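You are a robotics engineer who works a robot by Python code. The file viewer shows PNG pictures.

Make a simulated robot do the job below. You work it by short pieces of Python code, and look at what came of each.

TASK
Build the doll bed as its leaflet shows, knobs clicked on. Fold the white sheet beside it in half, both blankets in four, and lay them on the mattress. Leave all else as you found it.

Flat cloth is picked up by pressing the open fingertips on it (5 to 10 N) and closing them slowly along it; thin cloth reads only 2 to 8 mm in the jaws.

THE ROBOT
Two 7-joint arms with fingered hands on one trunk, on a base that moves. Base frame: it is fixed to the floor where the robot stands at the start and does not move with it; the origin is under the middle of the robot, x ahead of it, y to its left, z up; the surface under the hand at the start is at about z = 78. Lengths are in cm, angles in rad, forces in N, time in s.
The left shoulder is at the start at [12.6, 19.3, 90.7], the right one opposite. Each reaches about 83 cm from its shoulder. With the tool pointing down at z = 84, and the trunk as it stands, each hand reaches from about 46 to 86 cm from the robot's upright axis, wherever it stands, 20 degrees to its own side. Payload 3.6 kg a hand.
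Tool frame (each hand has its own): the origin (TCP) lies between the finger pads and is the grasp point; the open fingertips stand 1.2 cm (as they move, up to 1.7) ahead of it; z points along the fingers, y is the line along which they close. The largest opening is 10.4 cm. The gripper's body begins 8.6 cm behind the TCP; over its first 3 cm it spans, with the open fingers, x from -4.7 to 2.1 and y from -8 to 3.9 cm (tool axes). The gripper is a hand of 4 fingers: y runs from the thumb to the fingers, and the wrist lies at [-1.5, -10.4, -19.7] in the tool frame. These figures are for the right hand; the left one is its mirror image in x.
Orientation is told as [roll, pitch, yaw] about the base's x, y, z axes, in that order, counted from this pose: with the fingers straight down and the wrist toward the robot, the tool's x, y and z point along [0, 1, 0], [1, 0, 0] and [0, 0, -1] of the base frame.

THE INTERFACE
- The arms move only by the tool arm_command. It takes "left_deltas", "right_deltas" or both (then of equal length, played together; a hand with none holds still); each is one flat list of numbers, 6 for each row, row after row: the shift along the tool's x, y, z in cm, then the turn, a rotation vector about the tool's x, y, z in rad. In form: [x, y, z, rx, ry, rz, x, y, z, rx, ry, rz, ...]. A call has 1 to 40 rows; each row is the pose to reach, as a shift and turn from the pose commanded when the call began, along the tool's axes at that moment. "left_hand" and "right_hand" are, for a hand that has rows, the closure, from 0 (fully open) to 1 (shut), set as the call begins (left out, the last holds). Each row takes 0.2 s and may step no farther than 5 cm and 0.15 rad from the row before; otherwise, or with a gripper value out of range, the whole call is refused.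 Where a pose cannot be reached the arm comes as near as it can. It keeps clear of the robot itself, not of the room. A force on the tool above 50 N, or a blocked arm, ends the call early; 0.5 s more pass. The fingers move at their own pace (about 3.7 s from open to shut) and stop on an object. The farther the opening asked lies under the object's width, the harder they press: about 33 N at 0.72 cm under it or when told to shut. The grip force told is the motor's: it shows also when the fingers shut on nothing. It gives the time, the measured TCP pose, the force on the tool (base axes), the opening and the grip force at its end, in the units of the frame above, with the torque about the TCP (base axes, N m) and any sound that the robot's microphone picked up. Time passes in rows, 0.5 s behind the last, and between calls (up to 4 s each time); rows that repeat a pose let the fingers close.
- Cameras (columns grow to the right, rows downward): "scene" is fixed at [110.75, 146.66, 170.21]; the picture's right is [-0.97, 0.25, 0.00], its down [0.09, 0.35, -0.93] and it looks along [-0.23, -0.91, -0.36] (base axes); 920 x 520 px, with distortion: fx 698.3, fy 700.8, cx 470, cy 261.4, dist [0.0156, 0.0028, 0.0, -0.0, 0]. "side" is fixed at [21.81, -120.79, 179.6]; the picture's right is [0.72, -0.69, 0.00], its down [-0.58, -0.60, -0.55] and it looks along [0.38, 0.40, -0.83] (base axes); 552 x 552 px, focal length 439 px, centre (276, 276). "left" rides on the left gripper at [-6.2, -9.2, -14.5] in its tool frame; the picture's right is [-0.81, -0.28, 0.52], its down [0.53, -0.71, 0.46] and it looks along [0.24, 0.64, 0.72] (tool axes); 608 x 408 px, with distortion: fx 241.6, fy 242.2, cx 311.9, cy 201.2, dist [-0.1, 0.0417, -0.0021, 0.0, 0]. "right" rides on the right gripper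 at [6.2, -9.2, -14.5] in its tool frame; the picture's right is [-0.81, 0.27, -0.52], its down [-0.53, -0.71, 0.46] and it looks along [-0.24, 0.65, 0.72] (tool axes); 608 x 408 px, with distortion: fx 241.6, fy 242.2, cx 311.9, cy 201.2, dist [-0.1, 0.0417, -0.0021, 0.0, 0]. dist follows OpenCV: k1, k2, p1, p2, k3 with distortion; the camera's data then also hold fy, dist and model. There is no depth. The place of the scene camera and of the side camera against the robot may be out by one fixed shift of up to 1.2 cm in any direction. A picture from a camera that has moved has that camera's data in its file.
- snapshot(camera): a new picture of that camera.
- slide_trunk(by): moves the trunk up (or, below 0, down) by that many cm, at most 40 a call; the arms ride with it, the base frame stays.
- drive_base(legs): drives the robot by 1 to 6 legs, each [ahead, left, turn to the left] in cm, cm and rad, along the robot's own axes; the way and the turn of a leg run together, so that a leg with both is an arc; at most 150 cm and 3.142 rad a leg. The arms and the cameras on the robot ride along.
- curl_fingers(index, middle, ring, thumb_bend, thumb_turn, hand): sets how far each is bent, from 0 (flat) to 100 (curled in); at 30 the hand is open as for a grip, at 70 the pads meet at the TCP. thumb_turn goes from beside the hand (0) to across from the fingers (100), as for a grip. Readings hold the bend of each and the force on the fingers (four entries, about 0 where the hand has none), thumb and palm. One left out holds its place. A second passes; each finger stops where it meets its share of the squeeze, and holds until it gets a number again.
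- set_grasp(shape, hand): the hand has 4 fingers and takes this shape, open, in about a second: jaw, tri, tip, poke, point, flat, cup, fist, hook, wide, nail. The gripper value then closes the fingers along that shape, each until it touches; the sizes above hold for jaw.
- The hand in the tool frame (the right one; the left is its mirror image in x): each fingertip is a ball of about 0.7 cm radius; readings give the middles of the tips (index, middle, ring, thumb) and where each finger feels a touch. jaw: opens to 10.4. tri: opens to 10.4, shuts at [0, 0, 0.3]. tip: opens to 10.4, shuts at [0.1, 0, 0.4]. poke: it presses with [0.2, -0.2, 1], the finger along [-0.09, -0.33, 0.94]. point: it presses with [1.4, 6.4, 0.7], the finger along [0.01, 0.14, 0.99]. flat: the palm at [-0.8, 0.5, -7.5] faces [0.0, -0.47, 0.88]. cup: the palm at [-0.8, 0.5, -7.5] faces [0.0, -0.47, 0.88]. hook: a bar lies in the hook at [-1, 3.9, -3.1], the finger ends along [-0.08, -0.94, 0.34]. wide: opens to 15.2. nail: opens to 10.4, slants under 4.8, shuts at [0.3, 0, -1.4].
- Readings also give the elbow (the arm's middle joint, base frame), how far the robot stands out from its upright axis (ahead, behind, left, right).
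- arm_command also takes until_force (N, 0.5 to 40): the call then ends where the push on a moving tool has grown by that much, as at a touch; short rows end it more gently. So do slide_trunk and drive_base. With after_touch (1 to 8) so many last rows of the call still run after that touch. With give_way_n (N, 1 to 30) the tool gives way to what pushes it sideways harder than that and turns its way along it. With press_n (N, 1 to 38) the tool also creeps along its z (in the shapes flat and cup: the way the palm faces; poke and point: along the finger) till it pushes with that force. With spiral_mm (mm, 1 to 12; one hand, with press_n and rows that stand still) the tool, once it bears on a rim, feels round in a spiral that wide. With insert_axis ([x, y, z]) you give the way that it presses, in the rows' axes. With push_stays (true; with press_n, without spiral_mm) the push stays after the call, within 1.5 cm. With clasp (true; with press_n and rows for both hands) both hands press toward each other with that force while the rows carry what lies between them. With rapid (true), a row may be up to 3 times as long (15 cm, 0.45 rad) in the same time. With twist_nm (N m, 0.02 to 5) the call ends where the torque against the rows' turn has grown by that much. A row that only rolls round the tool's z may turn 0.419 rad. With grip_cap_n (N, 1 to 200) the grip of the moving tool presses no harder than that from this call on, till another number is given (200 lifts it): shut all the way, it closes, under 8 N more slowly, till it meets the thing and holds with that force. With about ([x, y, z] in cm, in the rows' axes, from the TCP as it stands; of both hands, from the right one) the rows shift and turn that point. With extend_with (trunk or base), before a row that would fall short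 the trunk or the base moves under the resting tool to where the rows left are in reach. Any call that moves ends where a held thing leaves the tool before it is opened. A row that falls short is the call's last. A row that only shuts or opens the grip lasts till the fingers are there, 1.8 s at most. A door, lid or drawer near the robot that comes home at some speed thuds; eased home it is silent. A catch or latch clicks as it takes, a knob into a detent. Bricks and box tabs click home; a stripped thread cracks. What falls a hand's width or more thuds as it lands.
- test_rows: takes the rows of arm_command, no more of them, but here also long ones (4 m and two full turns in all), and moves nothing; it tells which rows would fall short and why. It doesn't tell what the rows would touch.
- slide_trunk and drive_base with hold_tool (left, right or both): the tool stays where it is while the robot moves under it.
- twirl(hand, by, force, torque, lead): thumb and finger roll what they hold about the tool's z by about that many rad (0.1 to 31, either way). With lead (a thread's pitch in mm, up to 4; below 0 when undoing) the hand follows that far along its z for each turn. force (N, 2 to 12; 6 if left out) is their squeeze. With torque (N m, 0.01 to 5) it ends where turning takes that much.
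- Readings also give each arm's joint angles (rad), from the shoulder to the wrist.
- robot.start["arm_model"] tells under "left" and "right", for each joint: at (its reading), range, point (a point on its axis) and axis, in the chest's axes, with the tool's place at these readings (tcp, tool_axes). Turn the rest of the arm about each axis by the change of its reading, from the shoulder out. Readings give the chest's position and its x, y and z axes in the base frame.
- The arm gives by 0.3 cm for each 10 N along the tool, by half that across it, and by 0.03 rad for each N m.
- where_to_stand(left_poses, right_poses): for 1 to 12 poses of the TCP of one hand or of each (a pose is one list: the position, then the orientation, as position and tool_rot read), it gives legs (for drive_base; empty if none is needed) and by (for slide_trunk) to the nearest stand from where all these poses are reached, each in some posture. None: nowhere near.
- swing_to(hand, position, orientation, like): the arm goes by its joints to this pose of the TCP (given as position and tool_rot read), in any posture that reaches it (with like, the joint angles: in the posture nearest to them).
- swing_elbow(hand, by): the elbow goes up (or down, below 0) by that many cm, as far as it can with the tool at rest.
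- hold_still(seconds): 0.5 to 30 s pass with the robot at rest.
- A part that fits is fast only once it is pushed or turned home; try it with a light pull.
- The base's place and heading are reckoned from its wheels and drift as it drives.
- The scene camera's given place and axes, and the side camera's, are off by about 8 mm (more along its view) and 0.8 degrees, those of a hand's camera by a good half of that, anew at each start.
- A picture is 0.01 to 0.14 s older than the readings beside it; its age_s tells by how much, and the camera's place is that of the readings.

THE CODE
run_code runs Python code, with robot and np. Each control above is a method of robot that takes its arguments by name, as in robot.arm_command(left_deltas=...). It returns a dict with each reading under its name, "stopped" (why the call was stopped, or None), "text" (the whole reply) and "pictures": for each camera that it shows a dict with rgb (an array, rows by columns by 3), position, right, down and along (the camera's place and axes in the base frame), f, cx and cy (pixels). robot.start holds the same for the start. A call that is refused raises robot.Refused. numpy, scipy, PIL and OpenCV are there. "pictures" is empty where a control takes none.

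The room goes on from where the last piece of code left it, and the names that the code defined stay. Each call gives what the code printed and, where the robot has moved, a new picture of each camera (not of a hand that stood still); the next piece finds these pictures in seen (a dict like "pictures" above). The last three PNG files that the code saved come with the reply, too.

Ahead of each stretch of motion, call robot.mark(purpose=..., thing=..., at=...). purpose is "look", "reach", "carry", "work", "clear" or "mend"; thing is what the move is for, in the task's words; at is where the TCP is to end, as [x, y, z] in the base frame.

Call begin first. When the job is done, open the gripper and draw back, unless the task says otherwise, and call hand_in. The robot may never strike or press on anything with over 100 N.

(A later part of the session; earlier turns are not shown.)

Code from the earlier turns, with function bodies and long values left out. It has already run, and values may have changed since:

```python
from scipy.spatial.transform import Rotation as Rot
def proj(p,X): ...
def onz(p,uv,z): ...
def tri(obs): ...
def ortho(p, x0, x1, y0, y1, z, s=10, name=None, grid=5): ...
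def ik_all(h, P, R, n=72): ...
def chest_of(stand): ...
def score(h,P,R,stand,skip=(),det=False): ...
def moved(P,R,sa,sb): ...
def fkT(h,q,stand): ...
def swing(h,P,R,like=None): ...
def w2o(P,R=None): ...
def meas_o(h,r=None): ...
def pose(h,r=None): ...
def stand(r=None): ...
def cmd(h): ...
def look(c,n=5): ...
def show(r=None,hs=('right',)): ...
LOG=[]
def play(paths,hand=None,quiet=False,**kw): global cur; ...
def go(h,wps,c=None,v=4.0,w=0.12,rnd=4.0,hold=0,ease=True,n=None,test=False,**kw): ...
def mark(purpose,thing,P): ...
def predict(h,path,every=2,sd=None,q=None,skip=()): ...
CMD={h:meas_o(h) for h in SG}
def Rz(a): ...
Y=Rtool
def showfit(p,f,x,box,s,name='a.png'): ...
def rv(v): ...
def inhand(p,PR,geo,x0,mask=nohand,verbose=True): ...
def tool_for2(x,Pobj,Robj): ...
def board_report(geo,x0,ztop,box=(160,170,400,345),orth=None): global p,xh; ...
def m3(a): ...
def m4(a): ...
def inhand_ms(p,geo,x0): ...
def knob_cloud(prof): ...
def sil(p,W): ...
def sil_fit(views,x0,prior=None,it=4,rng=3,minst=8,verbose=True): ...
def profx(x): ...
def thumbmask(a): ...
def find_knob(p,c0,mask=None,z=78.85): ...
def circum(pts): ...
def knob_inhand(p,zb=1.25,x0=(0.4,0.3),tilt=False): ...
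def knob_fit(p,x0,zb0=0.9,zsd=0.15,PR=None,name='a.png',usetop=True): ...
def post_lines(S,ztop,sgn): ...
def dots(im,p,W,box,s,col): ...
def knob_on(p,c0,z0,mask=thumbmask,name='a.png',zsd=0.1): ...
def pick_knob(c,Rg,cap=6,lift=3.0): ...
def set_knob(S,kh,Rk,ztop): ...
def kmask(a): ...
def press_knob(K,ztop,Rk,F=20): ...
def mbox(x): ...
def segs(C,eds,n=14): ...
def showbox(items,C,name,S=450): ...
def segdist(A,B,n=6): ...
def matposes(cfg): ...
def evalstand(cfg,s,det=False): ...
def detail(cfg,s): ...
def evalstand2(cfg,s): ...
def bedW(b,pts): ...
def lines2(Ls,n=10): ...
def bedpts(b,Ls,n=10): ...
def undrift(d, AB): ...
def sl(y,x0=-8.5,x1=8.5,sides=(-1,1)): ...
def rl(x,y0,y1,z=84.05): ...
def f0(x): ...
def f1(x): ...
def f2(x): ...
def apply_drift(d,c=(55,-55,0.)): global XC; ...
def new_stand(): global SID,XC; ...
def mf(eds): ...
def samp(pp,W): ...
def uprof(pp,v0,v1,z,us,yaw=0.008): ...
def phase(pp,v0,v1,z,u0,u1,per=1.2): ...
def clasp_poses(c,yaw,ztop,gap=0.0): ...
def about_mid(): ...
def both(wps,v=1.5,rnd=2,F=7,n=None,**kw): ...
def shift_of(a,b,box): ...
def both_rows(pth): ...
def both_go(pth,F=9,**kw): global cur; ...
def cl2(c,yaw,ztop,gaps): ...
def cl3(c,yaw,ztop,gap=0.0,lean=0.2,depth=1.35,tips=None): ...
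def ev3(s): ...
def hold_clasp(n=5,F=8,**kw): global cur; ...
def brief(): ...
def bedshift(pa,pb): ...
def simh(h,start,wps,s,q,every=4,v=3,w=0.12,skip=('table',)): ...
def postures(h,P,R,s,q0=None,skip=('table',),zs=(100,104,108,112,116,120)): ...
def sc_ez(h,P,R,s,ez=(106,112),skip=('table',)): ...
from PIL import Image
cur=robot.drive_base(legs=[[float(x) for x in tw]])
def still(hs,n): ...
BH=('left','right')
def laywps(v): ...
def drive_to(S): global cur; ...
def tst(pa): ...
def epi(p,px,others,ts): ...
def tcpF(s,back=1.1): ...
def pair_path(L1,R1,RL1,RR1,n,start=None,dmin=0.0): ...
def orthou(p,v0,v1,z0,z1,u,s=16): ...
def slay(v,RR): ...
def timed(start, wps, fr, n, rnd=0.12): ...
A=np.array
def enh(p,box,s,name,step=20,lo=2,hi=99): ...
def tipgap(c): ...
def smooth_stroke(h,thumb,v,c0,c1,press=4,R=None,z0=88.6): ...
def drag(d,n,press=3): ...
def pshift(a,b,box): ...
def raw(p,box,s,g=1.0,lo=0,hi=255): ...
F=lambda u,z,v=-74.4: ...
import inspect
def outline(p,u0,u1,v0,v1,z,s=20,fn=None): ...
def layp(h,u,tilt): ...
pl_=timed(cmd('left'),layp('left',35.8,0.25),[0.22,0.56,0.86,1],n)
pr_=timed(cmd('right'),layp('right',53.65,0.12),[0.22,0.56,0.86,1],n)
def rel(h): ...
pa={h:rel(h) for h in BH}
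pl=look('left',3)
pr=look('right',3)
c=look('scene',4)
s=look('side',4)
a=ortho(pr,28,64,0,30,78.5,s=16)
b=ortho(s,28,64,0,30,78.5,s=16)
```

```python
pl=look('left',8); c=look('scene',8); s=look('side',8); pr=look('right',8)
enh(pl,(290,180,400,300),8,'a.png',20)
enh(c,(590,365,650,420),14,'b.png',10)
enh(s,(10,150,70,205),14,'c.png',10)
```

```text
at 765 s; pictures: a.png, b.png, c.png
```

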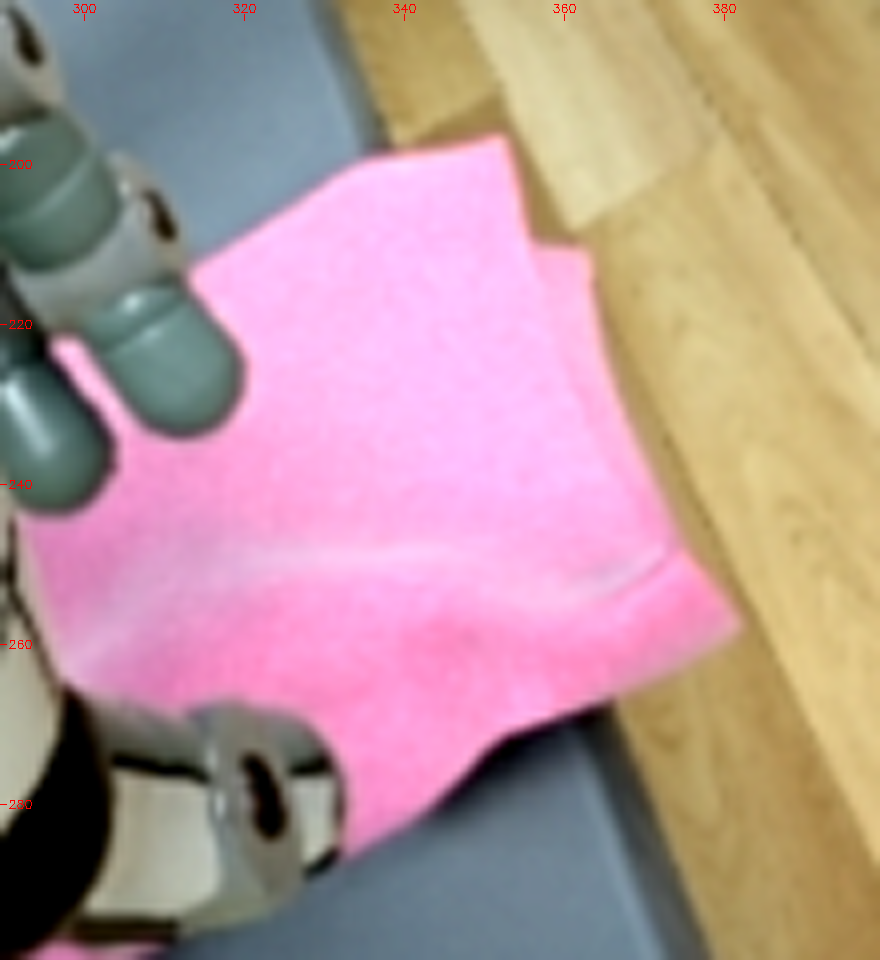

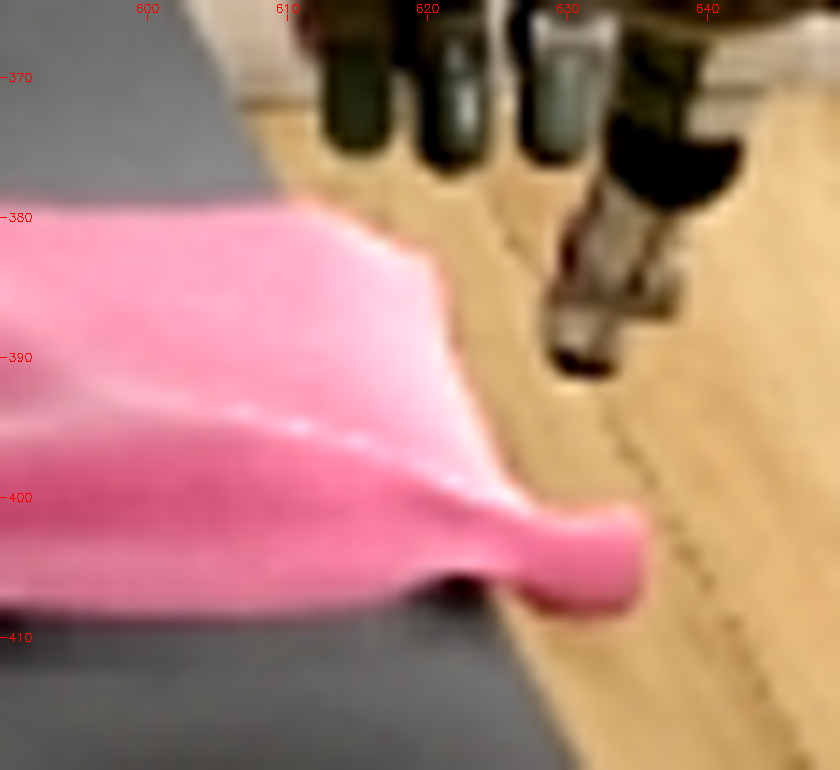

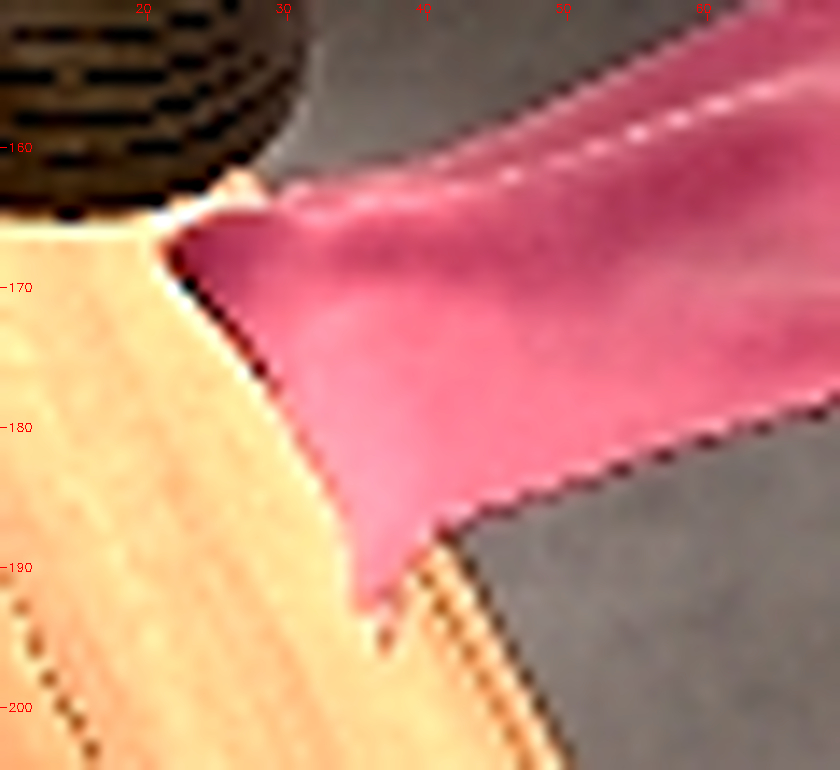

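```python
print('top corner',tri([(pl,(352.3,196.3)),(c,(620.5,383.3)),(s,(35.3,193.3))]))
print('bottom corner',tri([(pl,(363,210.8)),(s,(37,196.3))]))
print('fold end',tri([(pl,(382,257.5)),(c,(635.5,405)),(s,(21.3,167))]))
# edge points: left cam ray against side cam silhouette
for px in [(357,215),(361,227),(365,239),(367,247)]:
    for z in (76,77,78,79):
        Q=onz(pl,[px],z)[0]; print(px,Q,proj(s,[Q])[0],proj(c,[Q])[0])
print('table edge',onz(pl,[(335,195),(365,275)],77.95))
```

```text
top corner (array([32.67,  8.75, 77.3 ]), [array([ 1.4, -0.1]), array([-0.1, -0.4]), array([ 0.5, -0.2])])
bottom corner (array([32.52,  9.97, 74.98]), [array([ 1. , -0.6]), array([ 0.5, -0.3])])
fold end (array([32.52, 21.38, 78.62]), [array([-0.4, -0.2]), array([0.4, 0.1]), array([ 0.3, -0. ])])
(357, 215) [33.59 11.19 76.  ] [ 38.15 190.15] [619.13 392.4 ]
(357, 215) [33.41 12.25 77.  ] [ 35.14 186.18] [621.29 391.15]
(357, 215) [33.22 13.32 78.  ] [ 32.1  182.18] [623.49 389.87]
(357, 215) [33.04 14.38 79.  ] [ 29.05 178.15] [625.71 388.58]
(361, 227) [33.75 13.63 76.  ] [ 36.31 185.42] [621.15 397.52]
(361, 227) [33.56 14.59 77.  ] [ 33.39 181.65] [623.26 396.07]
(361, 227) [33.37 15.55 78.  ] [ 30.45 177.86] [625.41 394.6 ]
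(361, 227) [33.18 16.51 79.  ] [ 27.49 174.05] [627.59 393.11]
(365, 239) [33.89 15.82 76.  ] [ 34.66 181.21] [623.02 402.25]
(365, 239) [33.7  16.69 77.  ] [ 31.82 177.64] [625.1  400.62]
(365, 239) [33.5  17.56 78.  ] [ 28.97 174.04] [627.2  398.97]
(365, 239) [33.31 18.43 79.  ] [ 26.09 170.41] [629.33 397.29]
(367, 247) [34.06 17.12 76.  ] [ 33.94 178.66] [623.83 405.11]
(367, 247) [33.85 17.94 77.  ] [ 31.14 175.2 ] [625.89 403.37]
(367, 247) [33.65 18.75 78.  ] [ 28.32 171.71] [627.98 401.6 ]
(367, 247) [33.45 19.57 79.  ] [ 25.49 168.2 ] [630.1  399.81]
table edge [[35.1   6.91 77.95]
 [35.03 21.89 77.95]]
at 765 s; pictures: none, as the robot has not moved
```

```python
for h in BH: CMD[h]=meas_o(h)
RG=Y(0,1.35)
pre=A([28.5,15.0,78.3])
pl_=timed(cmd('left'),[(A([29.5,21,87.]),Y(-0.75,0.55,-0.1)),(pre,RG)],[0.5,1],18)
q=predict('left',pl_,every=3,skip=('table',))
print(tst({'left':pl_}))
up=[(A([34.5,15,80.5]),RG),(A([42,15,92.]),Y(0,0.9)),(A([50,15,106.]),Y(0,0.55)),(A([50,15,127.]),Y(0,0.55))]
q2=simh('left',pl_[-1],up,stand(),q,every=4)
res=[]
for vb in (-55,-69.5):
  res=[]
  for su in (-14,-10,-6):
    for sv in (-38,-46,-54,-62,-70,-78):
      for hd in (-0.3,0,0.3):
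        S=(su,sv,hd,23.9)
        sc=[score('left',P,R,S) for P,R in (([53,vb,126],Y(0,0.55)),([53,vb,111],Y(0,0.3)),([37,vb,92],Y(0,0.4)),([44,vb,92],Y(0,0)),([53.5,vb,88.5],Y(0,-0.3)))]
        res.append((min(sc),S,np.round(sc,1)))
  res.sort(key=lambda x:-x[0]); print(vb)
  for r_ in res[:8]: print('  ',r_[1],r_[2])
```

```text
0 [35.48 24.03 87.46] [ 1.69  1.1  -1.48  1.88  2.19 -0.94 -1.25] elb [ 12.2   53.93 109.38] room 69.2 self 15.7 dq 0.03 cam [3.5 8.8]
3 [33.39 22.97 87.3 ] [ 1.7   1.29 -1.62  2.21  1.89 -0.48 -0.93] elb [  6.68  55.91 110.99] room 68.5 self 17.3 dq 0.17 cam [-1.   9.4]
6 [31.05 21.79 87.12] [ 1.08  1.38 -1.19  2.5   0.41 -0.37  0.41] elb [  1.58  56.14 108.64] room 67.0 self 12.3 dq 0.54 cam [-5.1  8. ]
7 [30.28 21.39 87.06] no ik
8 [29.66 20.91 86.75] no ik
9 [29.37 20.24 85.9 ] no ik
12 [28.99 17.97 82.61] [-0.29  0.32 -0.24  2.29 -0.3   0.13  0.14] elb [-19.54  31.75  91.56] room 61.9 self 1.5 dq 0.22 cam [-5.1  8. ]
15 [28.62 15.7  79.32] [-0.26 -0.05 -0.21  1.86 -0.22  0.77 -0.04] elb [-18.1   20.74  90.08] room 56.1 self -5.0 dq 0.20 cam [-5.3  7.9]
17 [28.5 15.  78.3] [-0.21 -0.11 -0.2   1.7  -0.17  0.95 -0.08] elb [-16.42  18.91  89.32] room 54.1 self -5.5 dq 0.05 cam [-5.1  8. ]
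left hand would fall short: row 8, 9, 10, 11, 12 (row 8: joint 4 at its end (1 is at the shoulder); short by 1.0 cm and 0.122 rad; another posture of the arm reaches the last pose; with extend_with the robot looks for a place from which the rows are in reach)
left fingertips at the last pose, as now bent (base frame): [[30.9, 9.7, 80.4], [31.1, 11.3, 80.3], [31.1, 13.1, 80.4], [29.9, 10.4, 76.0]]
False
0 [31.19 15.   79.29] [-0.16 -0.12 -0.21  1.72 -0.17  0.88 -0.08] elb [-14.97  18.8   88.46] room 53.0 self -5.8 dq 0.08 cam [-5.3  7.8]
4 [38.83 15.   87.13] [-0.08 -0.17 -0.3   2.16 -0.25  0.09 -0.05] elb [-12.41  17.47  87.49] room 50.5 self -6.0 dq 0.26 cam [-5.2  7.9]
8 [44.8 15.  96.9] [ 0.35 -0.34 -0.36  2.4  -0.29 -0.91 -0.16] elb [ 0.84 13.92 85.86] room 49.6 self -5.5 dq 0.21 cam [-0.4  9.5]
12 [ 50.    15.   106.96] [ 1.02 -0.37 -0.29  2.22 -0.34 -1.63 -0.05] elb [19.14 15.88 91.84] room 51.7 self 1.1 dq 0.15 cam [2.9 9. ]
16 [ 50.    15.   118.41] [ 1.44 -0.4  -0.22  2.1  -0.32 -1.91 -0.03] elb [ 26.95  16.54 101.09] room 54.0 self 2.7 dq 0.10 cam [3.9 8.6]
19 [ 50.  15. 127.] [ 1.91  0.08 -0.51  1.91  0.34 -2.    0.59] elb [ 31.12  31.02 113.32] room 61.1 self 1.4 dq 0.63 cam [-0.2  9.5]
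-55
   (-14, -46, -0.3, 23.9) [6.5 8.7 5.2 7.7 6.6]
   (-10, -38, -0.3, 23.9) [5.8 6.6 3.8 6.3 5. ]
   (-10, -46, -0.3, 23.9) [6.  7.2 3.8 7.7 6.6]
   (-10, -54, 0, 23.9) [6.9 7.3 3.8 7.7 5.1]
   (-10, -78, 0.3, 23.9) [9.1 8.9 3.5 7.7 4.5]
   (-10, -70, 0.3, 23.9) [7.3 7.2 3.5 7.7 3.4]
   (-14, -62, 0, 23.9) [8.6 8.9 3.4 7.7 5.6]
   (-6, -38, -0.3, 23.9) [4.5 6.8 3.  6.2 6. ]
-69.5
   (-14, -62, -0.3, 23.9) [6.8 8.2 4.6 9.2 7.4]
   (-10, -54, -0.3, 23.9) [6.  6.9 4.2 6.8 5.6]
   (-14, -70, 0, 23.9) [7.2 7.  5.1 8.  3.6]
   (-6, -54, -0.3, 23.9) [4.2 6.6 3.3 6.4 6.4]
   (-10, -70, 0, 23.9) [7.2 7.8 3.3 8.1 5.5]
   (-6, -62, 0, 23.9) [4.8 6.1 3.2 5.7 4.4]
   (-10, -62, 0, 23.9) [5.4 5.5 4.2 5.7 3.2]
   (-14, -78, 0, 23.9) [ 9.1  9.4  3.1 10.5  6.1]
at 765 s; pictures: scene, side
```

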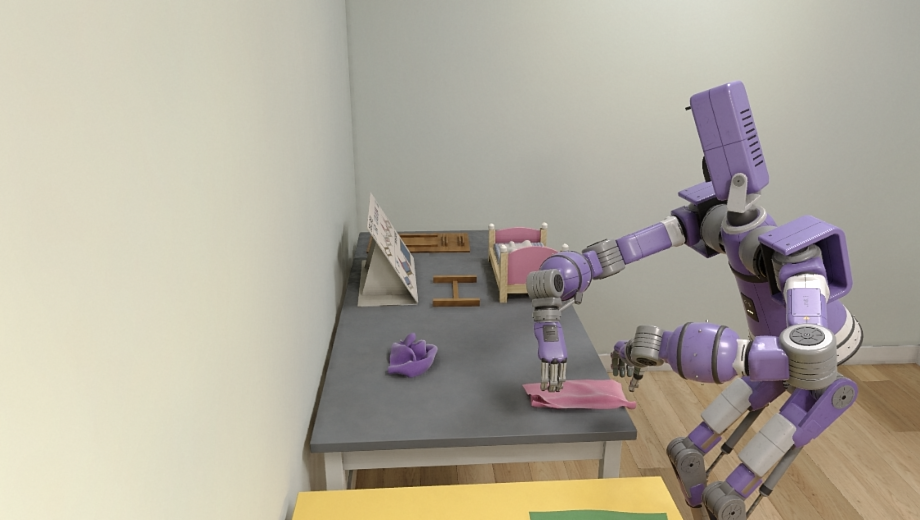

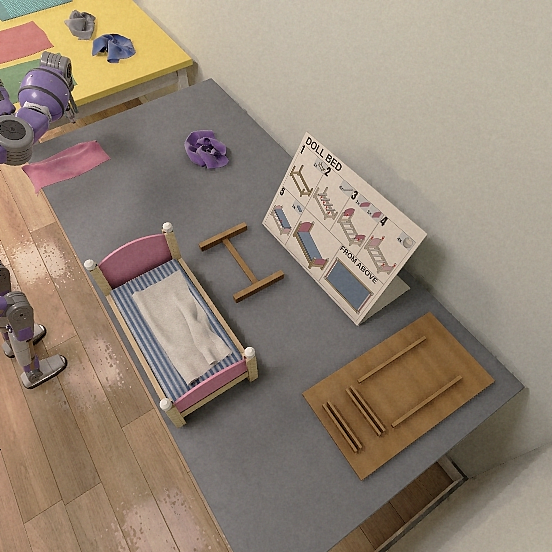

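```python
res=[]
for su in (-22,-18,-14,-10):
    for sv in (-14,-8,-2,6):
      for hd in (-0.3,-0.1,0.14):
        S=(su,sv,hd,23.9)
        sc=[score('left',P,R,S,skip=('table',)) for P,R in (([29.5,20,87],Y(-0.75,0.55,-0.1)),([28.5,15,78.3],RG),([34.5,15,80.5],RG),([42,15,92],Y(0,0.9)),([48,15,106],Y(0,0.55)),([46,15,126],Y(0,0.55)))]
        res.append((min(sc),S,np.round(sc,1)))
res.sort(key=lambda x:-x[0])
for r_ in res[:12]: print('  ',r_[1],r_[2])
for S in [(-14,-2,-0.3,23.9),(-14,-8,-0.1,23.9),(-18,-2,-0.1,23.9)]:
    print(S)
    s0=moved(*pose('left'),stand(),S); print(s0[0],moved(*pose('right'),stand(),S)[0])
    q=simh('left',s0,[(pre,RG),(A([34.5,15,80.5]),RG),(A([42,15,92.]),Y(0,0.9)),(A([48,15,106.]),Y(0,0.55)),(A([46,15,126.]),Y(0,0.55))],S,np.array(cur['left_joint angles']),every=5)
```

```text
(-22, -14, 0.14, 23.9) [10.9 11.3 11.3 12.  12.3 10.7]
   (-22, -14, -0.1, 23.9) [ 9.3 12.2 12.3  9.5 12.1 10.8]
   (-18, -14, 0.14, 23.9) [ 9.  11.6 11.6  9.6 12.2 11.8]
   (-22, -8, 0.14, 23.9) [ 8.9 10.5 10.4 11.2 11.1  9.7]
   (-22, -14, -0.3, 23.9) [ 8.8 11.7 12.8  8.1 10.2 11.5]
   (-22, -2, 0.14, 23.9) [ 7.4  9.1  9.  11.1  9.7  8.9]
   (-18, -14, -0.1, 23.9) [ 7.6 11.9 12.6  7.4  9.4 11.2]
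   (-14, -14, 0.14, 23.9) [ 7.2 12.  12.4  7.5  9.5 11. ]
   (-22, -8, -0.1, 23.9) [ 7.1 11.2 11.8  8.6 11.2 10.3]
   (-18, -8, 0.14, 23.9) [ 6.9 10.7 10.9  8.9 11.5 10.8]
   (-22, 6, 0.14, 23.9) [6.4 7.1 7.2 9.4 7.4 7.4]
   (-22, -8, -0.3, 23.9) [ 6.3 11.  11.9  7.   9.1 10.2]
(-14, -2, -0.3, 23.9)
[29.57 -2.01 87.47] [45.68 -9.76 87.52]
0 [29.51 -1.09 86.97] [ 1.6   1.17 -1.41  1.93  2.18 -0.85 -1.28] elb [ 19.33  36.73 108.95] room 44.0 self 16.3 dq 0.12 cam [2.8 9.1]
5 [29.22  3.53 84.48] [ 0.3   1.4  -0.45  2.16  2.81 -0.24 -2.15] elb [  8.61  43.15 108.24] room 52.4 self 18.1 dq 0.84 cam [-3.6  8.8]
10 [28.93  8.15 81.99] [-0.27  0.6   0.14  2.12  2.72 -0.37 -2.51] elb [-11.21  35.97  94.36] room 57.0 self 10.5 dq 0.17 cam [-3.7  8.7]
15 [28.64 12.77 79.5 ] [-0.19 -0.05  0.3   1.87  2.86 -0.73 -2.84] elb [-18.35  18.83  88.79] room 56.8 self -1.4 dq 0.09 cam [-3.6  8.8]
20 [35.23 15.   81.62] [ 0.06 -0.26  0.45  1.83  2.79 -0.64 -2.8 ] elb [-13.35  10.96  86.1 ] room 51.5 self -6.0 dq 0.16 cam [-3.7  8.7]
25 [42.99 15.   94.32] [ 0.22  0.49  0.14  2.38  2.86  0.82 -2.4 ] elb [-1.35 30.08 87.9 ] room 49.9 self 8.8 dq 0.28 cam [-6.1  7.3]
30 [ 47.78  15.   108.19] [ 1.12  0.17  0.33  2.27  0.03 -1.73 -0.08] elb [19.62 14.21 92.13] room 52.3 self 6.7 dq 0.11 cam [3.5 8.8]
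35 [ 46.3   15.   123.03] [ 1.75 -0.09  0.43  2.1  -0.41 -2.   -0.52] elb [ 27.     3.95 108.32] room 42.8 self 4.6 dq 0.18 cam [7.3 6.1]
36 [ 46.  15. 126.] [ 1.86 -0.12  0.45  2.04 -0.5  -2.   -0.58] elb [ 27.15   2.74 111.9 ] room 42.6 self 3.7 dq 0.12 cam [7.6 5.7]
(-14, -8, -0.1, 23.9)
[28.7   0.64 87.47] [46.04 -3.75 87.52]
0 [28.69  1.47 86.94] [ 1.6   1.16 -1.42  1.91  2.2  -0.86 -1.3 ] elb [ 11.16  36.44 108.89] room 47.3 self 16.2 dq 0.11 cam [2.8 9. ]
5 [28.63  5.64 84.28] [ 0.48  1.36 -0.61  2.08  2.8  -0.33 -2.12] elb [  0.17  40.26 106.93] room 54.5 self 17.9 dq 0.61 cam [-3.  9.]
10 [28.57  9.81 81.62] [-0.15  0.65  0.07  2.01  2.8  -0.43 -2.51] elb [-15.43  30.56  93.21] room 58.1 self 11.1 dq 0.14 cam [-3.4  8.9]
15 [28.51 13.97 78.96] [-0.06  0.01  0.28  1.75  2.85 -0.77 -2.76] elb [-18.63  12.94  86.77] room 55.6 self 0.4 dq 0.12 cam [-3.  9.]
20 [37.09 15.   84.47] [ 0.12 -0.    0.26  1.92  2.74 -0.3  -2.63] elb [-13.54  12.03  84.83] room 51.0 self -0.0 dq 0.27 cam [-4.2  8.5]
25 [44.28 15.   97.32] [-0.53  1.98  0.49  2.26  2.85  1.12 -1.02] elb [ 10.37  37.16 120.07] room 49.8 self 16.6 dq 1.12 cam [-9.1  2.5]
30 [ 47.47  15.   111.3 ] [ 1.23  0.58 -0.04  2.1   0.4  -1.59  0.35] elb [16.32 25.3  97.82] room 53.4 self 11.2 dq 0.10 cam [-0.5  9.5]
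35 [ 46.  15. 126.] [ 1.74  0.56 -0.14  1.91  0.49 -1.87  0.31] elb [ 22.53  23.93 109.72] room 60.8 self 10.8 dq 0.10 cam [1.2 9.4]
(-18, -2, -0.1, 23.9)
[24.7   6.64 87.47] [42.04  2.25 87.52]
0 [24.92  7.13 86.94] [ 1.6   1.15 -1.41  1.91  2.19 -0.86 -1.29] elb [  7.47  42.21 108.74] room 53.5 self 16.1 dq 0.11 cam [2.8 9. ]
5 [26.02  9.55 84.28] [ 0.8   1.33 -0.91  2.07  2.78 -0.27 -2.07] elb [ -1.57  45.58 106.32] room 58.9 self 17.6 dq 0.38 cam [-3.3  8.9]
10 [27.13 11.98 81.62] [-0.01  0.61 -0.05  2.    2.68 -0.33 -2.43] elb [-16.87  34.98  90.89] room 60.6 self 10.3 dq 0.17 cam [-3.6  8.7]
15 [28.23 14.4  78.96] [ 0.04 -0.06  0.18  1.72  2.81 -0.7  -2.85] elb [-19.88  16.04  85.53] room 56.1 self -2.2 dq 0.10 cam [-3.7  8.7]
20 [37.09 15.   84.47] [ 0.24 -0.09  0.15  1.84  2.81 -0.25 -2.85] elb [-13.89  14.57  84.08] room 51.0 self -2.8 dq 0.28 cam [-4.8  8.2]
25 [44.28 15.   97.32] [ 0.82 -0.38  0.38  2.14  0.09 -0.99 -0.54] elb [ 2.03  4.8  88.23] room 49.8 self -0.5 dq 2.77 cam [2.1 9.2]
30 [ 47.47  15.   111.3 ] [ 1.41 -0.32  0.38  1.96 -0.26 -1.55 -0.43] elb [15.41  5.32 99.27] room 46.4 self 3.5 dq 0.08 cam [5.1 8. ]
35 [ 46.  15. 126.] [ 1.83 -0.27  0.38  1.77 -0.41 -1.78 -0.41] elb [ 20.05   6.1  111.21] room 47.3 self 2.7 dq 0.09 cam [6.  7.3]
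at 765 s; pictures: none, as the robot has not moved
```

```python
for S in [(-14,-8,-0.1,23.9),(-14,-14,0.14,23.9)]:
  for yw,ln in ((0,1.35),(-0.3,1.35),(0,1.1)):
    print(S,yw,ln)
    postures('left',[33,15,78.5],Rz(yw)@Y(0,ln),S,q0=A([0.5,0.8,-0.6,1.8,0.8,-0.3,0]),zs=(86,90,94,98,102,106))
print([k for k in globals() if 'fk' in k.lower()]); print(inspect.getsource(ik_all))
```

```text
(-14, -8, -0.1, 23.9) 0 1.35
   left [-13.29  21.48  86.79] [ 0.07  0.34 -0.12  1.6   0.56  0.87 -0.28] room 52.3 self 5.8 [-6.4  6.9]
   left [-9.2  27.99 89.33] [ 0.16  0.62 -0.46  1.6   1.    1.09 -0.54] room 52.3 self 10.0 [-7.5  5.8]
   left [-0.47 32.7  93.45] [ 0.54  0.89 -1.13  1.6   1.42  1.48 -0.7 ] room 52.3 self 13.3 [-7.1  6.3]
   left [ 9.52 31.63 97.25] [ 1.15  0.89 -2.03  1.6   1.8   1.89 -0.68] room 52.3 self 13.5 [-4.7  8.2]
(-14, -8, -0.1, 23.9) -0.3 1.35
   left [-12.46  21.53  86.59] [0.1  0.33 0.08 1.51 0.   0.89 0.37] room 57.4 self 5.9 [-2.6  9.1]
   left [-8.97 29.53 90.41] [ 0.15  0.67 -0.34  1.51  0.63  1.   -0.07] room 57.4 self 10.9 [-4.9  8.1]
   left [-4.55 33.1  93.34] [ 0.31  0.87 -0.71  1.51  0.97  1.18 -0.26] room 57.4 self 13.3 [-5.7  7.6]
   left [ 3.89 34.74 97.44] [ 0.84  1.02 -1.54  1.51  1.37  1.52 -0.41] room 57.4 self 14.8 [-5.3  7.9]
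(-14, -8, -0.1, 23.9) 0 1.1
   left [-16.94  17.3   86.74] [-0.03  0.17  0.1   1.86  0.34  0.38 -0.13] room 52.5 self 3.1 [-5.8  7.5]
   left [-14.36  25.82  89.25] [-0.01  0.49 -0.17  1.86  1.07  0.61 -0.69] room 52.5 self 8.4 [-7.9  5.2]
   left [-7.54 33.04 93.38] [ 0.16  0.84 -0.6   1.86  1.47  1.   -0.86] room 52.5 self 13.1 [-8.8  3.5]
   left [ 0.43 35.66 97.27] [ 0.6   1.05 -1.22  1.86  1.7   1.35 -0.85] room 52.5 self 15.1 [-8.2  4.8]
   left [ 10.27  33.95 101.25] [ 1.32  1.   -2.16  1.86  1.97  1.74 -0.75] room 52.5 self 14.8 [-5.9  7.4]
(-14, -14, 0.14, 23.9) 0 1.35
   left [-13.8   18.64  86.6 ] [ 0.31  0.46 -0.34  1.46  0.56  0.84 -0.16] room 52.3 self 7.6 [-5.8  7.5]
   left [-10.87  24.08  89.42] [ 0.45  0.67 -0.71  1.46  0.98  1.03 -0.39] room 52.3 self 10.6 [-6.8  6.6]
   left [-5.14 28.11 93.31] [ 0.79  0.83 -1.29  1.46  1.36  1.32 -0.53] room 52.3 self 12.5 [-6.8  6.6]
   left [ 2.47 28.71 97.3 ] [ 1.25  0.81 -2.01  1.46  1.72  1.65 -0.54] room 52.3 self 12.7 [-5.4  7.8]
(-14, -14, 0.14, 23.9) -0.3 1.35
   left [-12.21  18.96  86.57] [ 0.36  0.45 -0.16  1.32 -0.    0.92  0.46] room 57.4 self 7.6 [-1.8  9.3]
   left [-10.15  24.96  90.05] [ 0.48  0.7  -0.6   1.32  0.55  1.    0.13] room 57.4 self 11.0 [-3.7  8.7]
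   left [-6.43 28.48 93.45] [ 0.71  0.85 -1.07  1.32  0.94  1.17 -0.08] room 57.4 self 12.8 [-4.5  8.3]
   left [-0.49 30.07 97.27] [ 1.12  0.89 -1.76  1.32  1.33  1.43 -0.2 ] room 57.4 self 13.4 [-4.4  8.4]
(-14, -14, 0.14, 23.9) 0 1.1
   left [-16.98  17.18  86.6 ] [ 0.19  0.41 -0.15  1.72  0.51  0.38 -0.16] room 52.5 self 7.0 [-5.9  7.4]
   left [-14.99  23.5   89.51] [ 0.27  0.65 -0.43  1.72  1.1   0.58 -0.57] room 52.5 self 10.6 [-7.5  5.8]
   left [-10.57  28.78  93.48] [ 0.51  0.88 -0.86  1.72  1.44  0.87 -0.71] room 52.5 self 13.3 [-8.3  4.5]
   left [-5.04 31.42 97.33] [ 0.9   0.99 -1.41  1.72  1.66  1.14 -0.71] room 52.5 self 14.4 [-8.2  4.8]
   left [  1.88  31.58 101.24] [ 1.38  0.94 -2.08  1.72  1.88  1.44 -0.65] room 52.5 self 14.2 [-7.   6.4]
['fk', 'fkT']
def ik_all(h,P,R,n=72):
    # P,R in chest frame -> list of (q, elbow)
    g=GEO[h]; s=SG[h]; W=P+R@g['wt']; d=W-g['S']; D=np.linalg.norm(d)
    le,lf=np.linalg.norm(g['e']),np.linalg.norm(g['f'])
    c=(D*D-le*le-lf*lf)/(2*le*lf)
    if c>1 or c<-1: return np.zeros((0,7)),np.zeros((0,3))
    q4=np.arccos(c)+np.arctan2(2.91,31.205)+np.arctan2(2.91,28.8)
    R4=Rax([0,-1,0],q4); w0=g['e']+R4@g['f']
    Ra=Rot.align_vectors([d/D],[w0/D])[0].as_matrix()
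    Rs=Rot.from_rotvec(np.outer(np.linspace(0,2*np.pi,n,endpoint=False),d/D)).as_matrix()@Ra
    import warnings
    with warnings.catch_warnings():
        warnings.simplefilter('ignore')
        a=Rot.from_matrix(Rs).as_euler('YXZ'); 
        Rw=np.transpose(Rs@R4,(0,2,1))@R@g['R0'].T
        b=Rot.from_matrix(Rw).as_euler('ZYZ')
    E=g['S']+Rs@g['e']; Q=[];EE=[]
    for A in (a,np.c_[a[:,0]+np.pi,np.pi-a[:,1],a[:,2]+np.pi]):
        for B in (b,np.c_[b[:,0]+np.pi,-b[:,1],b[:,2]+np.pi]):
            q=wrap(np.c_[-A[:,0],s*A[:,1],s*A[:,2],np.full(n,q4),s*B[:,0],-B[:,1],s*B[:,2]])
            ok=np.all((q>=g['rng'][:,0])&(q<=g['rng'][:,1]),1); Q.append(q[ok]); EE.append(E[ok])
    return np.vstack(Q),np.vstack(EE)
at 765 s; pictures: none, as the robot has not moved
```

```python
def near_ik(h,P,R,S,q0,skip=('table',)):
    cp,cR=chest_of(S); Q,E=ik_all(h,cR.T@(A(P,float)-cp),cR.T@R,180)
    j=np.argmin(((Q-q0)**2).sum(1)); return Q[j]
S2=(-15,-7,-0.05,23.9)
q0=np.array(cur['left_joint angles']); RG=Y(0,1.35); pre=A([27.5,15,78.3])
q1=near_ik('left',pre,RG,S2,A([0.15,0.62,-0.4,1.7,0.9,1.0,-0.4])); print(q1)
for t in np.linspace(0,1,9):
    P,R,E=fkT('left',q0+(q1-q0)*t,S2); print(round(t,2),P,R[:,2],E)
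print(moved(*pose('right'),stand(),S2)[0])
q=simh('left',(pre,RG),[(A([34.5,15,80.5]),RG),(A([42,15,92.]),Y(0,1.0)),(A([50,15,106.]),Y(0,0.8)),(A([48,13,125.]),Y(0,0.8))],S2,q1,every=3)
```

```text
[ 0.06  0.54 -0.42  1.66  0.85  1.06 -0.51]
0.0 [27.52  3.39 88.88] [-0.01 -0.24 -0.97] [ 10.31  37.32 109.71]
0.12 [31.6   0.02 85.7 ] [ 0.13 -0.31 -0.94] [ 10.45  36.13 105.93]
0.25 [35.14 -2.43 83.49] [ 0.27 -0.38 -0.88] [  9.57  34.9  101.95]
0.38 [37.93 -3.36 82.03] [ 0.42 -0.43 -0.8 ] [ 7.6  33.67 98.04]
0.5 [39.65 -2.4  80.98] [ 0.58 -0.43 -0.69] [ 4.58 32.42 94.49]
0.62 [39.83  0.48 80.05] [ 0.72 -0.38 -0.58] [ 0.6  31.18 91.59]
0.75 [38.01  4.89 79.14] [ 0.84 -0.28 -0.46] [-4.18 29.94 89.58]
0.88 [33.89 10.04 78.44] [ 0.93 -0.14 -0.34] [-9.51 28.69 88.66]
1.0 [27.5  15.   78.31] [ 0.98 -0.   -0.22] [-15.13  27.42  88.98]
[44.75  0.25 87.52]
0 [30.33 15.   79.19] [ 0.13  0.55 -0.42  1.66  0.89  1.01 -0.53] elb [-13.3   27.44  88.5 ] room 53.3 self 8.9 dq 0.07 cam [-7.6  5.7]
3 [36.98 15.   84.3 ] [ 0.21  0.52 -0.27  1.85  1.15  0.62 -0.78] elb [-11.14  27.04  87.87] room 51.0 self 8.7 dq 0.20 cam [-8.1  4.9]
6 [41.84 15.   91.76] [ 0.43  0.76 -0.34  2.11  2.32  0.65 -1.7 ] elb [-4.45 32.49 91.57] room 50.1 self 12.2 dq 0.36 cam [-8.5  4.2]
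9 [46.28 15.   99.48] [ 0.93  1.01 -0.63  2.14  2.85  0.9  -1.84] elb [ 4.12 36.78 99.72] room 49.5 self 15.0 dq 0.25 cam [-8.5  4.1]
12 [ 49.85  14.85 107.38] [ 1.08 -0.13  0.31  2.06  0.1  -1.21 -0.33] elb [12.55  7.7  91.06] room 49.6 self 3.4 dq 0.10 cam [2.5 9.1]
15 [ 48.93  13.93 116.19] [ 1.32 -0.14  0.28  2.07 -0.   -1.44 -0.3 ] elb [17.65  7.11 96.55] room 47.1 self 4.5 dq 0.08 cam [3.7 8.7]
18 [ 48.  13. 125.] [ 1.59 -0.15  0.25  1.99 -0.1  -1.62 -0.29] elb [ 21.59   6.56 103.88] room 45.8 self 4.5 dq 0.09 cam [4.5 8.3]
at 765 s; pictures: none, as the robot has not moved
```

```python
def swingW(h,P,R,like):
    global cur
    Po,Ro=w2o(A(P,float),R); cur=swing(h,Po,Ro,like); LOG.append(cur['text']); CMD[h]=meas_o(h); show(hs=(h,))
def swing_path(h,P,R,like,S=None,q0=None,n=9):
    S=S or stand(); q0=np.array(cur[h+'_joint angles']) if q0 is None else q0
    q1=near_ik(h,P,R,S,A(like)); print('q1',q1)
    for t in np.linspace(0,1,n):
        Pp,Rp,E=fkT(h,q0+(q1-q0)*t,S); print(round(t,2),Pp,Rp[:,2],E)
    return q1
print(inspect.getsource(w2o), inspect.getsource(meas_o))
mark('reach','pink blanket',[34.3,15,80])
drive_to(S2)
q1=swing_path('left',[26.5,15,86.],RG,[0.15,0.62,-0.4,1.9,0.9,1.0,-0.4])
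```

```text
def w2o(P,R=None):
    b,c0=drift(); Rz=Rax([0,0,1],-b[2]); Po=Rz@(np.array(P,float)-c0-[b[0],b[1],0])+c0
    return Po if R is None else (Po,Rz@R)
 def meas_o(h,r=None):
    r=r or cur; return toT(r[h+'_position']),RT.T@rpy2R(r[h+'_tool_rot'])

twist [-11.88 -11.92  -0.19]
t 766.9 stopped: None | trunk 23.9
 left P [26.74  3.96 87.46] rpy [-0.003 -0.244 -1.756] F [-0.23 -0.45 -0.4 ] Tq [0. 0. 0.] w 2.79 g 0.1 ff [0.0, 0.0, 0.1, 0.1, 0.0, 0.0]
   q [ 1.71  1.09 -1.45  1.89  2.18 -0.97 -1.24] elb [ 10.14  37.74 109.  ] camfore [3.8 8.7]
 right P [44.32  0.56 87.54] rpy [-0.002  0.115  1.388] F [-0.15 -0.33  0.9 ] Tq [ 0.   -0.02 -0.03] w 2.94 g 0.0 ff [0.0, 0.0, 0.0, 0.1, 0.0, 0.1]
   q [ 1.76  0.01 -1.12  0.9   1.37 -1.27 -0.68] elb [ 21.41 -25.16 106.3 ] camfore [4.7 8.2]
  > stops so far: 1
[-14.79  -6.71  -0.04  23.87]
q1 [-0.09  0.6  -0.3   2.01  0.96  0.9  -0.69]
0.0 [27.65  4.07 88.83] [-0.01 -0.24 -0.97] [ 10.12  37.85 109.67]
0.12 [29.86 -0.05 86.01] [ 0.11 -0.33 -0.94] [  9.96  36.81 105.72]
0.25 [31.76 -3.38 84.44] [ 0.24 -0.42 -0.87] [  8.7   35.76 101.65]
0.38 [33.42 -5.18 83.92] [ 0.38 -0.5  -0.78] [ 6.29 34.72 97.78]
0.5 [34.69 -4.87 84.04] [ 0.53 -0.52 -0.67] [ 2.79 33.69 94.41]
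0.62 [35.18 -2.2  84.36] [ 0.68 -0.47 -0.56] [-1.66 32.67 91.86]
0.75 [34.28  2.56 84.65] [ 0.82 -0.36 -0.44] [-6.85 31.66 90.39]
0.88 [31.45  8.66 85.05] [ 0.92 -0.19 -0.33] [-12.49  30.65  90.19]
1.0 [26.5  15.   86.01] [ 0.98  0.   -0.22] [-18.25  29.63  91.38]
at 767 s; pictures: scene, right, left, side
```

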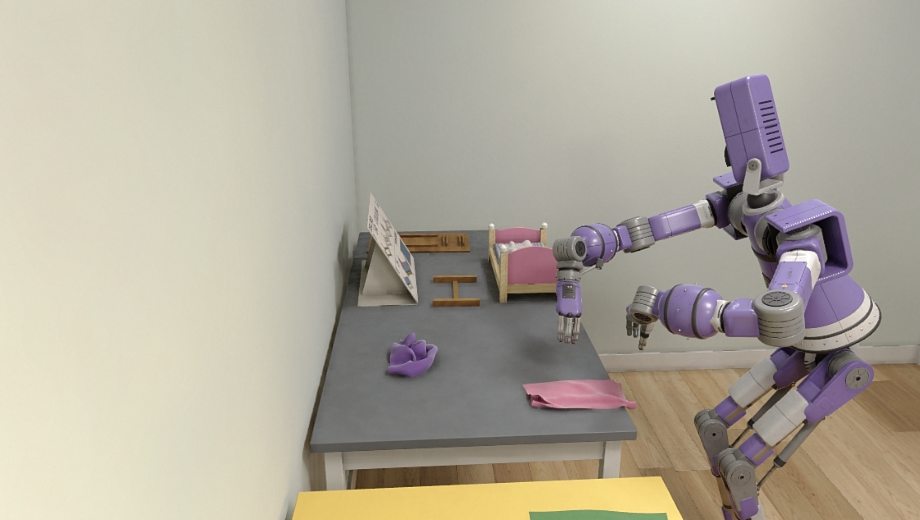

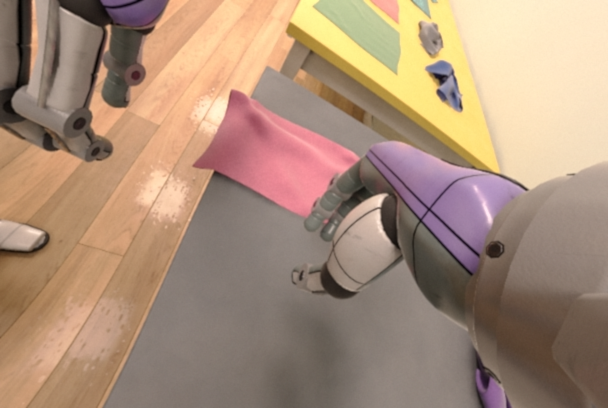

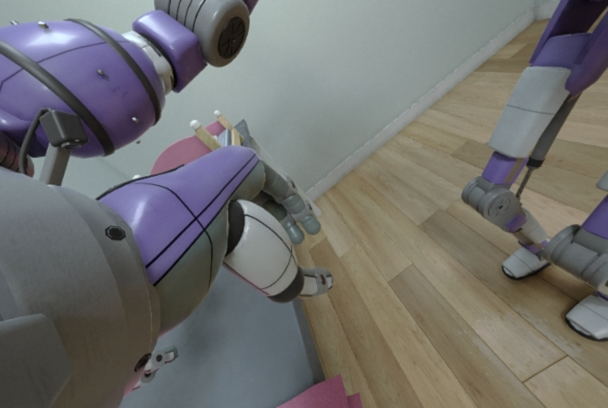

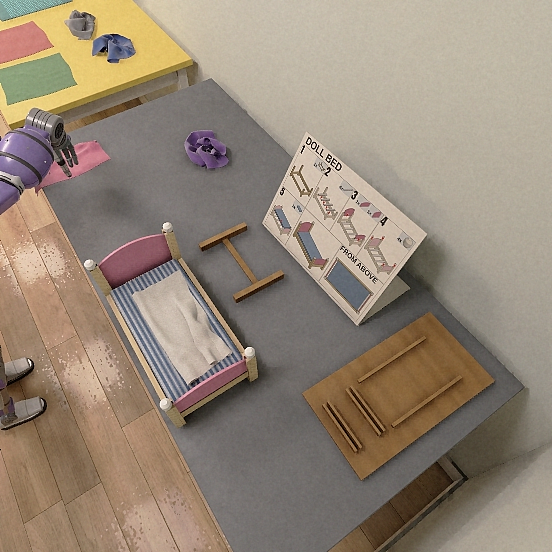

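```python
mark('clear','pink blanket',[47.4,-29,104])
go('right',[(A([45.5,-8,96.]),Y(1.15)),(A([47.4,-28,104.]),Y(0.65,0))],v=4.5,w=0.13,rnd=8)
mark('reach','pink blanket',[34.3,15,80])
swingW('left',[26.5,15,86.],RG,q1)
pl=look('left',4); pr=look('right',4)
a=ortho(pr,28,64,0,32,78.0,s=16); b=ortho(look('side',4),28,64,0,32,78.0,s=16)
Image.fromarray(np.hstack([a,b])).save('a.png')
```

```text
t 769.9 stopped: None | trunk 23.9
 right P [ 47.49 -27.91 103.95] rpy [0.    0.    0.651] F [0.39 0.07 0.8 ] Tq [-0.04  0.1   0.  ] w 2.94 g 0.0 ff [0.0, 0.0, 0.0, 0.0, 0.0, 0.1]
   q [ 1.86  0.68 -0.87  1.35  1.34 -1.42 -0.14] elb [ 15.94 -45.14 111.  ] camfore [2.4 9.2]
  > right joints allow a turn about the tool's z of: [2.618, -0.873]
  > stops so far: 1
Traceback (most recent call last):
  File "code351", line 4, in <module>
    swingW('left',[26.5,15,86.],RG,q1)
    ~~~~~~^^^^^^^^^^^^^^^^^^^^^^^^^^^^
  File "code350", line 3, in swingW
    Po,Ro=w2o(A(P,float),R); cur=swing(h,Po,Ro,like); LOG.append(cur['text']); CMD[h]=meas_o(h); show(hs=(h,))
                                 ~~~~~^^^^^^^^^^^^^^
  File "code23", line 5, in swing
    return robot.swing_to(**k)
           ~~~~~~~~~~~~~~^^^^^
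Refused: it found no way there; nothing moved
at 770 s; pictures: scene, right, side
```

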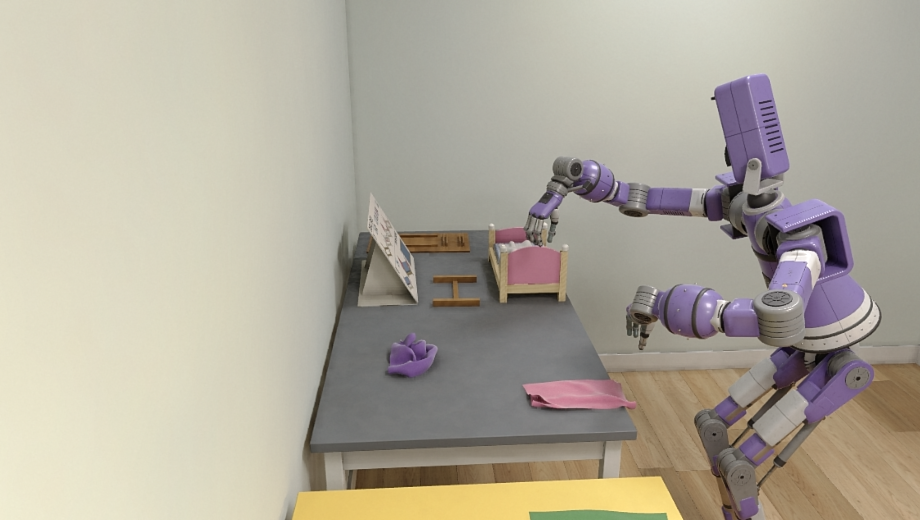

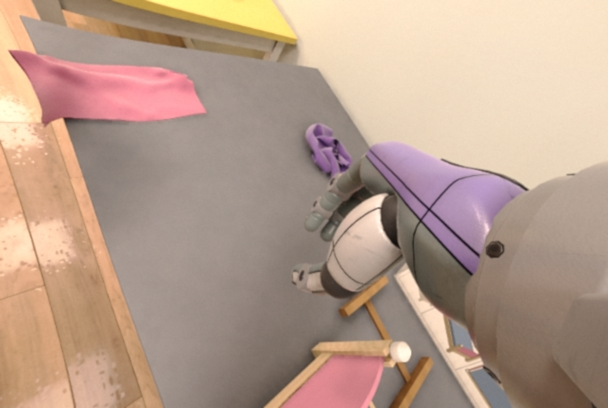

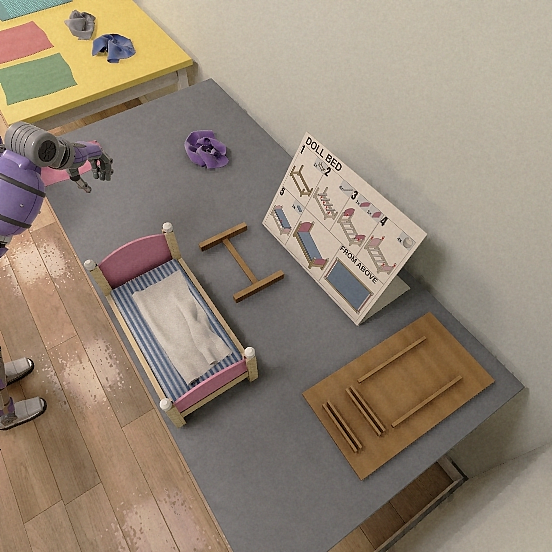

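```python
CMD['left']=meas_o('left')
q0=np.array(cur['left_joint angles'])
def fkpath(h,q0,q1,n,P1,R1,S=None,ease=True):
    S=S or stand(); f=np.arange(1,n+1)/n
    if ease: a=0.15; vm=1/(1-a); f=np.clip(np.where(f<a,vm*f*f/(2*a),np.where(f>1-a,1-vm*(1-f)**2/(2*a),vm*(f-a/2))),0,1)
    Pa,Ra,_=fkT(h,q0,S); Pb,Rb,_=fkT(h,q1,S); P0,R0=cmd(h)
    ra=Rot.from_matrix(R0@Ra.T).as_rotvec(); rb=Rot.from_matrix(R1@Rb.T).as_rotvec(); out=[]
    for t in f:
        P,R,_=fkT(h,q0+(q1-q0)*t,S)
        out.append((P+(P0-Pa)*(1-t)+(A(P1)-Pb)*t,Rot.from_rotvec(ra*(1-t)+rb*t).as_matrix()@R))
    return out
pa=fkpath('left',q0,q1,20,[26.5,15,86.],RG)
print('fk',tst({'left':pa}))
pb=timed(cmd('left'),[(A([27,9,85.]),Y(-0.7,0.45,0)),(A([27.5,15,78.5]),RG)],[0.5,1],20)
print('direct',tst({'left':pb}))
pc=timed(cmd('left'),[(A([27,9,85.]),Rz(-0.9)@Y(0,0.9)),(A([27.5,15,78.5]),Rz(-0.3)@RG)],[0.55,1],20)
print('yawed',tst({'left':pc}))
for p_ in (pb,pc): predict('left',p_,every=3,skip=('table',))
```

```text
fk True
direct True
yawed True
0 [26.74  4.08 87.37] [ 1.68  1.09 -1.47  1.89  2.17 -0.94 -1.23] elb [  9.7   37.97 109.24] room 49.5 self 15.6 dq 0.03 cam [3.5 8.8]
3 [26.82  5.57 86.66] [ 1.57  1.27 -1.44  2.12  1.87 -0.61 -0.91] elb [  4.89  40.67 109.86] room 51.7 self 17.1 dq 0.16 cam [0.1 9.5]
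6 [26.91  7.28 85.83] [ 1.39  1.38 -1.39  2.33  0.84 -0.4   0.12] elb [  1.11  42.05 110.18] room 53.2 self 17.1 dq 0.45 cam [-4.1  8.5]
9 [27.01  9.03 84.88] [ 1.02  1.35 -1.2   2.48 -0.06 -0.74  0.95] elb [ -0.21  41.84 107.55] room 53.5 self 13.0 dq 0.21 cam [-7.1  6.3]
12 [27.17 11.05 82.78] [ 0.63  1.31 -1.14  2.33 -1.05 -0.84  1.68] elb [ -3.17  41.51 104.64] room 56.4 self 13.9 dq 0.29 cam [-9.2  2. ]
15 [27.34 13.09 80.57] [ 0.55  1.12 -1.23  2.03 -1.56 -1.19  2.11] elb [-4.   38.97 99.03] room 56.4 self 15.7 dq 0.13 cam [-9.1  2.7]
18 [27.49 14.86 78.65] [ 0.49  0.89 -1.18  1.7  -1.78 -1.47  2.36] elb [-4.83 34.64 93.27] room 54.7 self 13.2 dq 0.09 cam [-7.4  5.9]
19 [27.5 15.  78.5] [ 0.5   0.87 -1.19  1.67 -1.79 -1.5   2.38] elb [-4.67 34.25 92.89] room 54.6 self 13.0 dq 0.03 cam [-7.2  6.1]
0 [26.74  4.07 87.38] [ 1.68  1.09 -1.47  1.88  2.2  -0.94 -1.26] elb [  9.73  37.94 109.21] room 49.6 self 15.6 dq 0.03 cam [3.6 8.8]
3 [26.81  5.42 86.73] [ 1.58  1.25 -1.51  1.96  2.43 -0.67 -1.49] elb [  5.23  40.47 109.58] room 53.3 self 17.0 dq 0.11 cam [1.  9.4]
6 [26.9   6.98 85.97] [ 0.93  1.34 -0.99  2.01  2.79 -0.48 -1.89] elb [ -0.39  41.79 107.17] room 56.8 self 17.6 dq 0.49 cam [-1.4  9.4]
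9 [26.98  8.54 85.22] [ 0.13  1.08 -0.21  2.02  2.82 -0.45 -2.03] elb [-8.51 39.61 99.85] room 59.0 self 16.1 dq 0.17 cam [-1.9  9.3]
12 [27.13 10.61 83.26] [-0.03  0.75 -0.03  1.95  2.85 -0.53 -2.26] elb [-14.95  33.75  93.62] room 60.5 self 12.5 dq 0.11 cam [-2.   9.3]
15 [27.32 12.88 80.8 ] [-0.04  0.42  0.08  1.8   2.86 -0.71 -2.47] elb [-18.21  25.71  88.98] room 61.4 self 7.6 dq 0.10 cam [-1.8  9.3]
18 [27.49 14.84 78.67] [ 0.02  0.16  0.2   1.61  2.82 -0.91 -2.57] elb [-17.91  18.15  86.2 ] room 59.7 self 3.0 dq 0.06 cam [-1.2  9.4]
19 [27.5 15.  78.5] [ 0.03  0.13  0.22  1.6   2.81 -0.93 -2.57] elb [-17.74  17.39  85.99] room 59.6 self 2.6 dq 0.03 cam [-1.1  9.4]
at 770 s; pictures: scene, side
```

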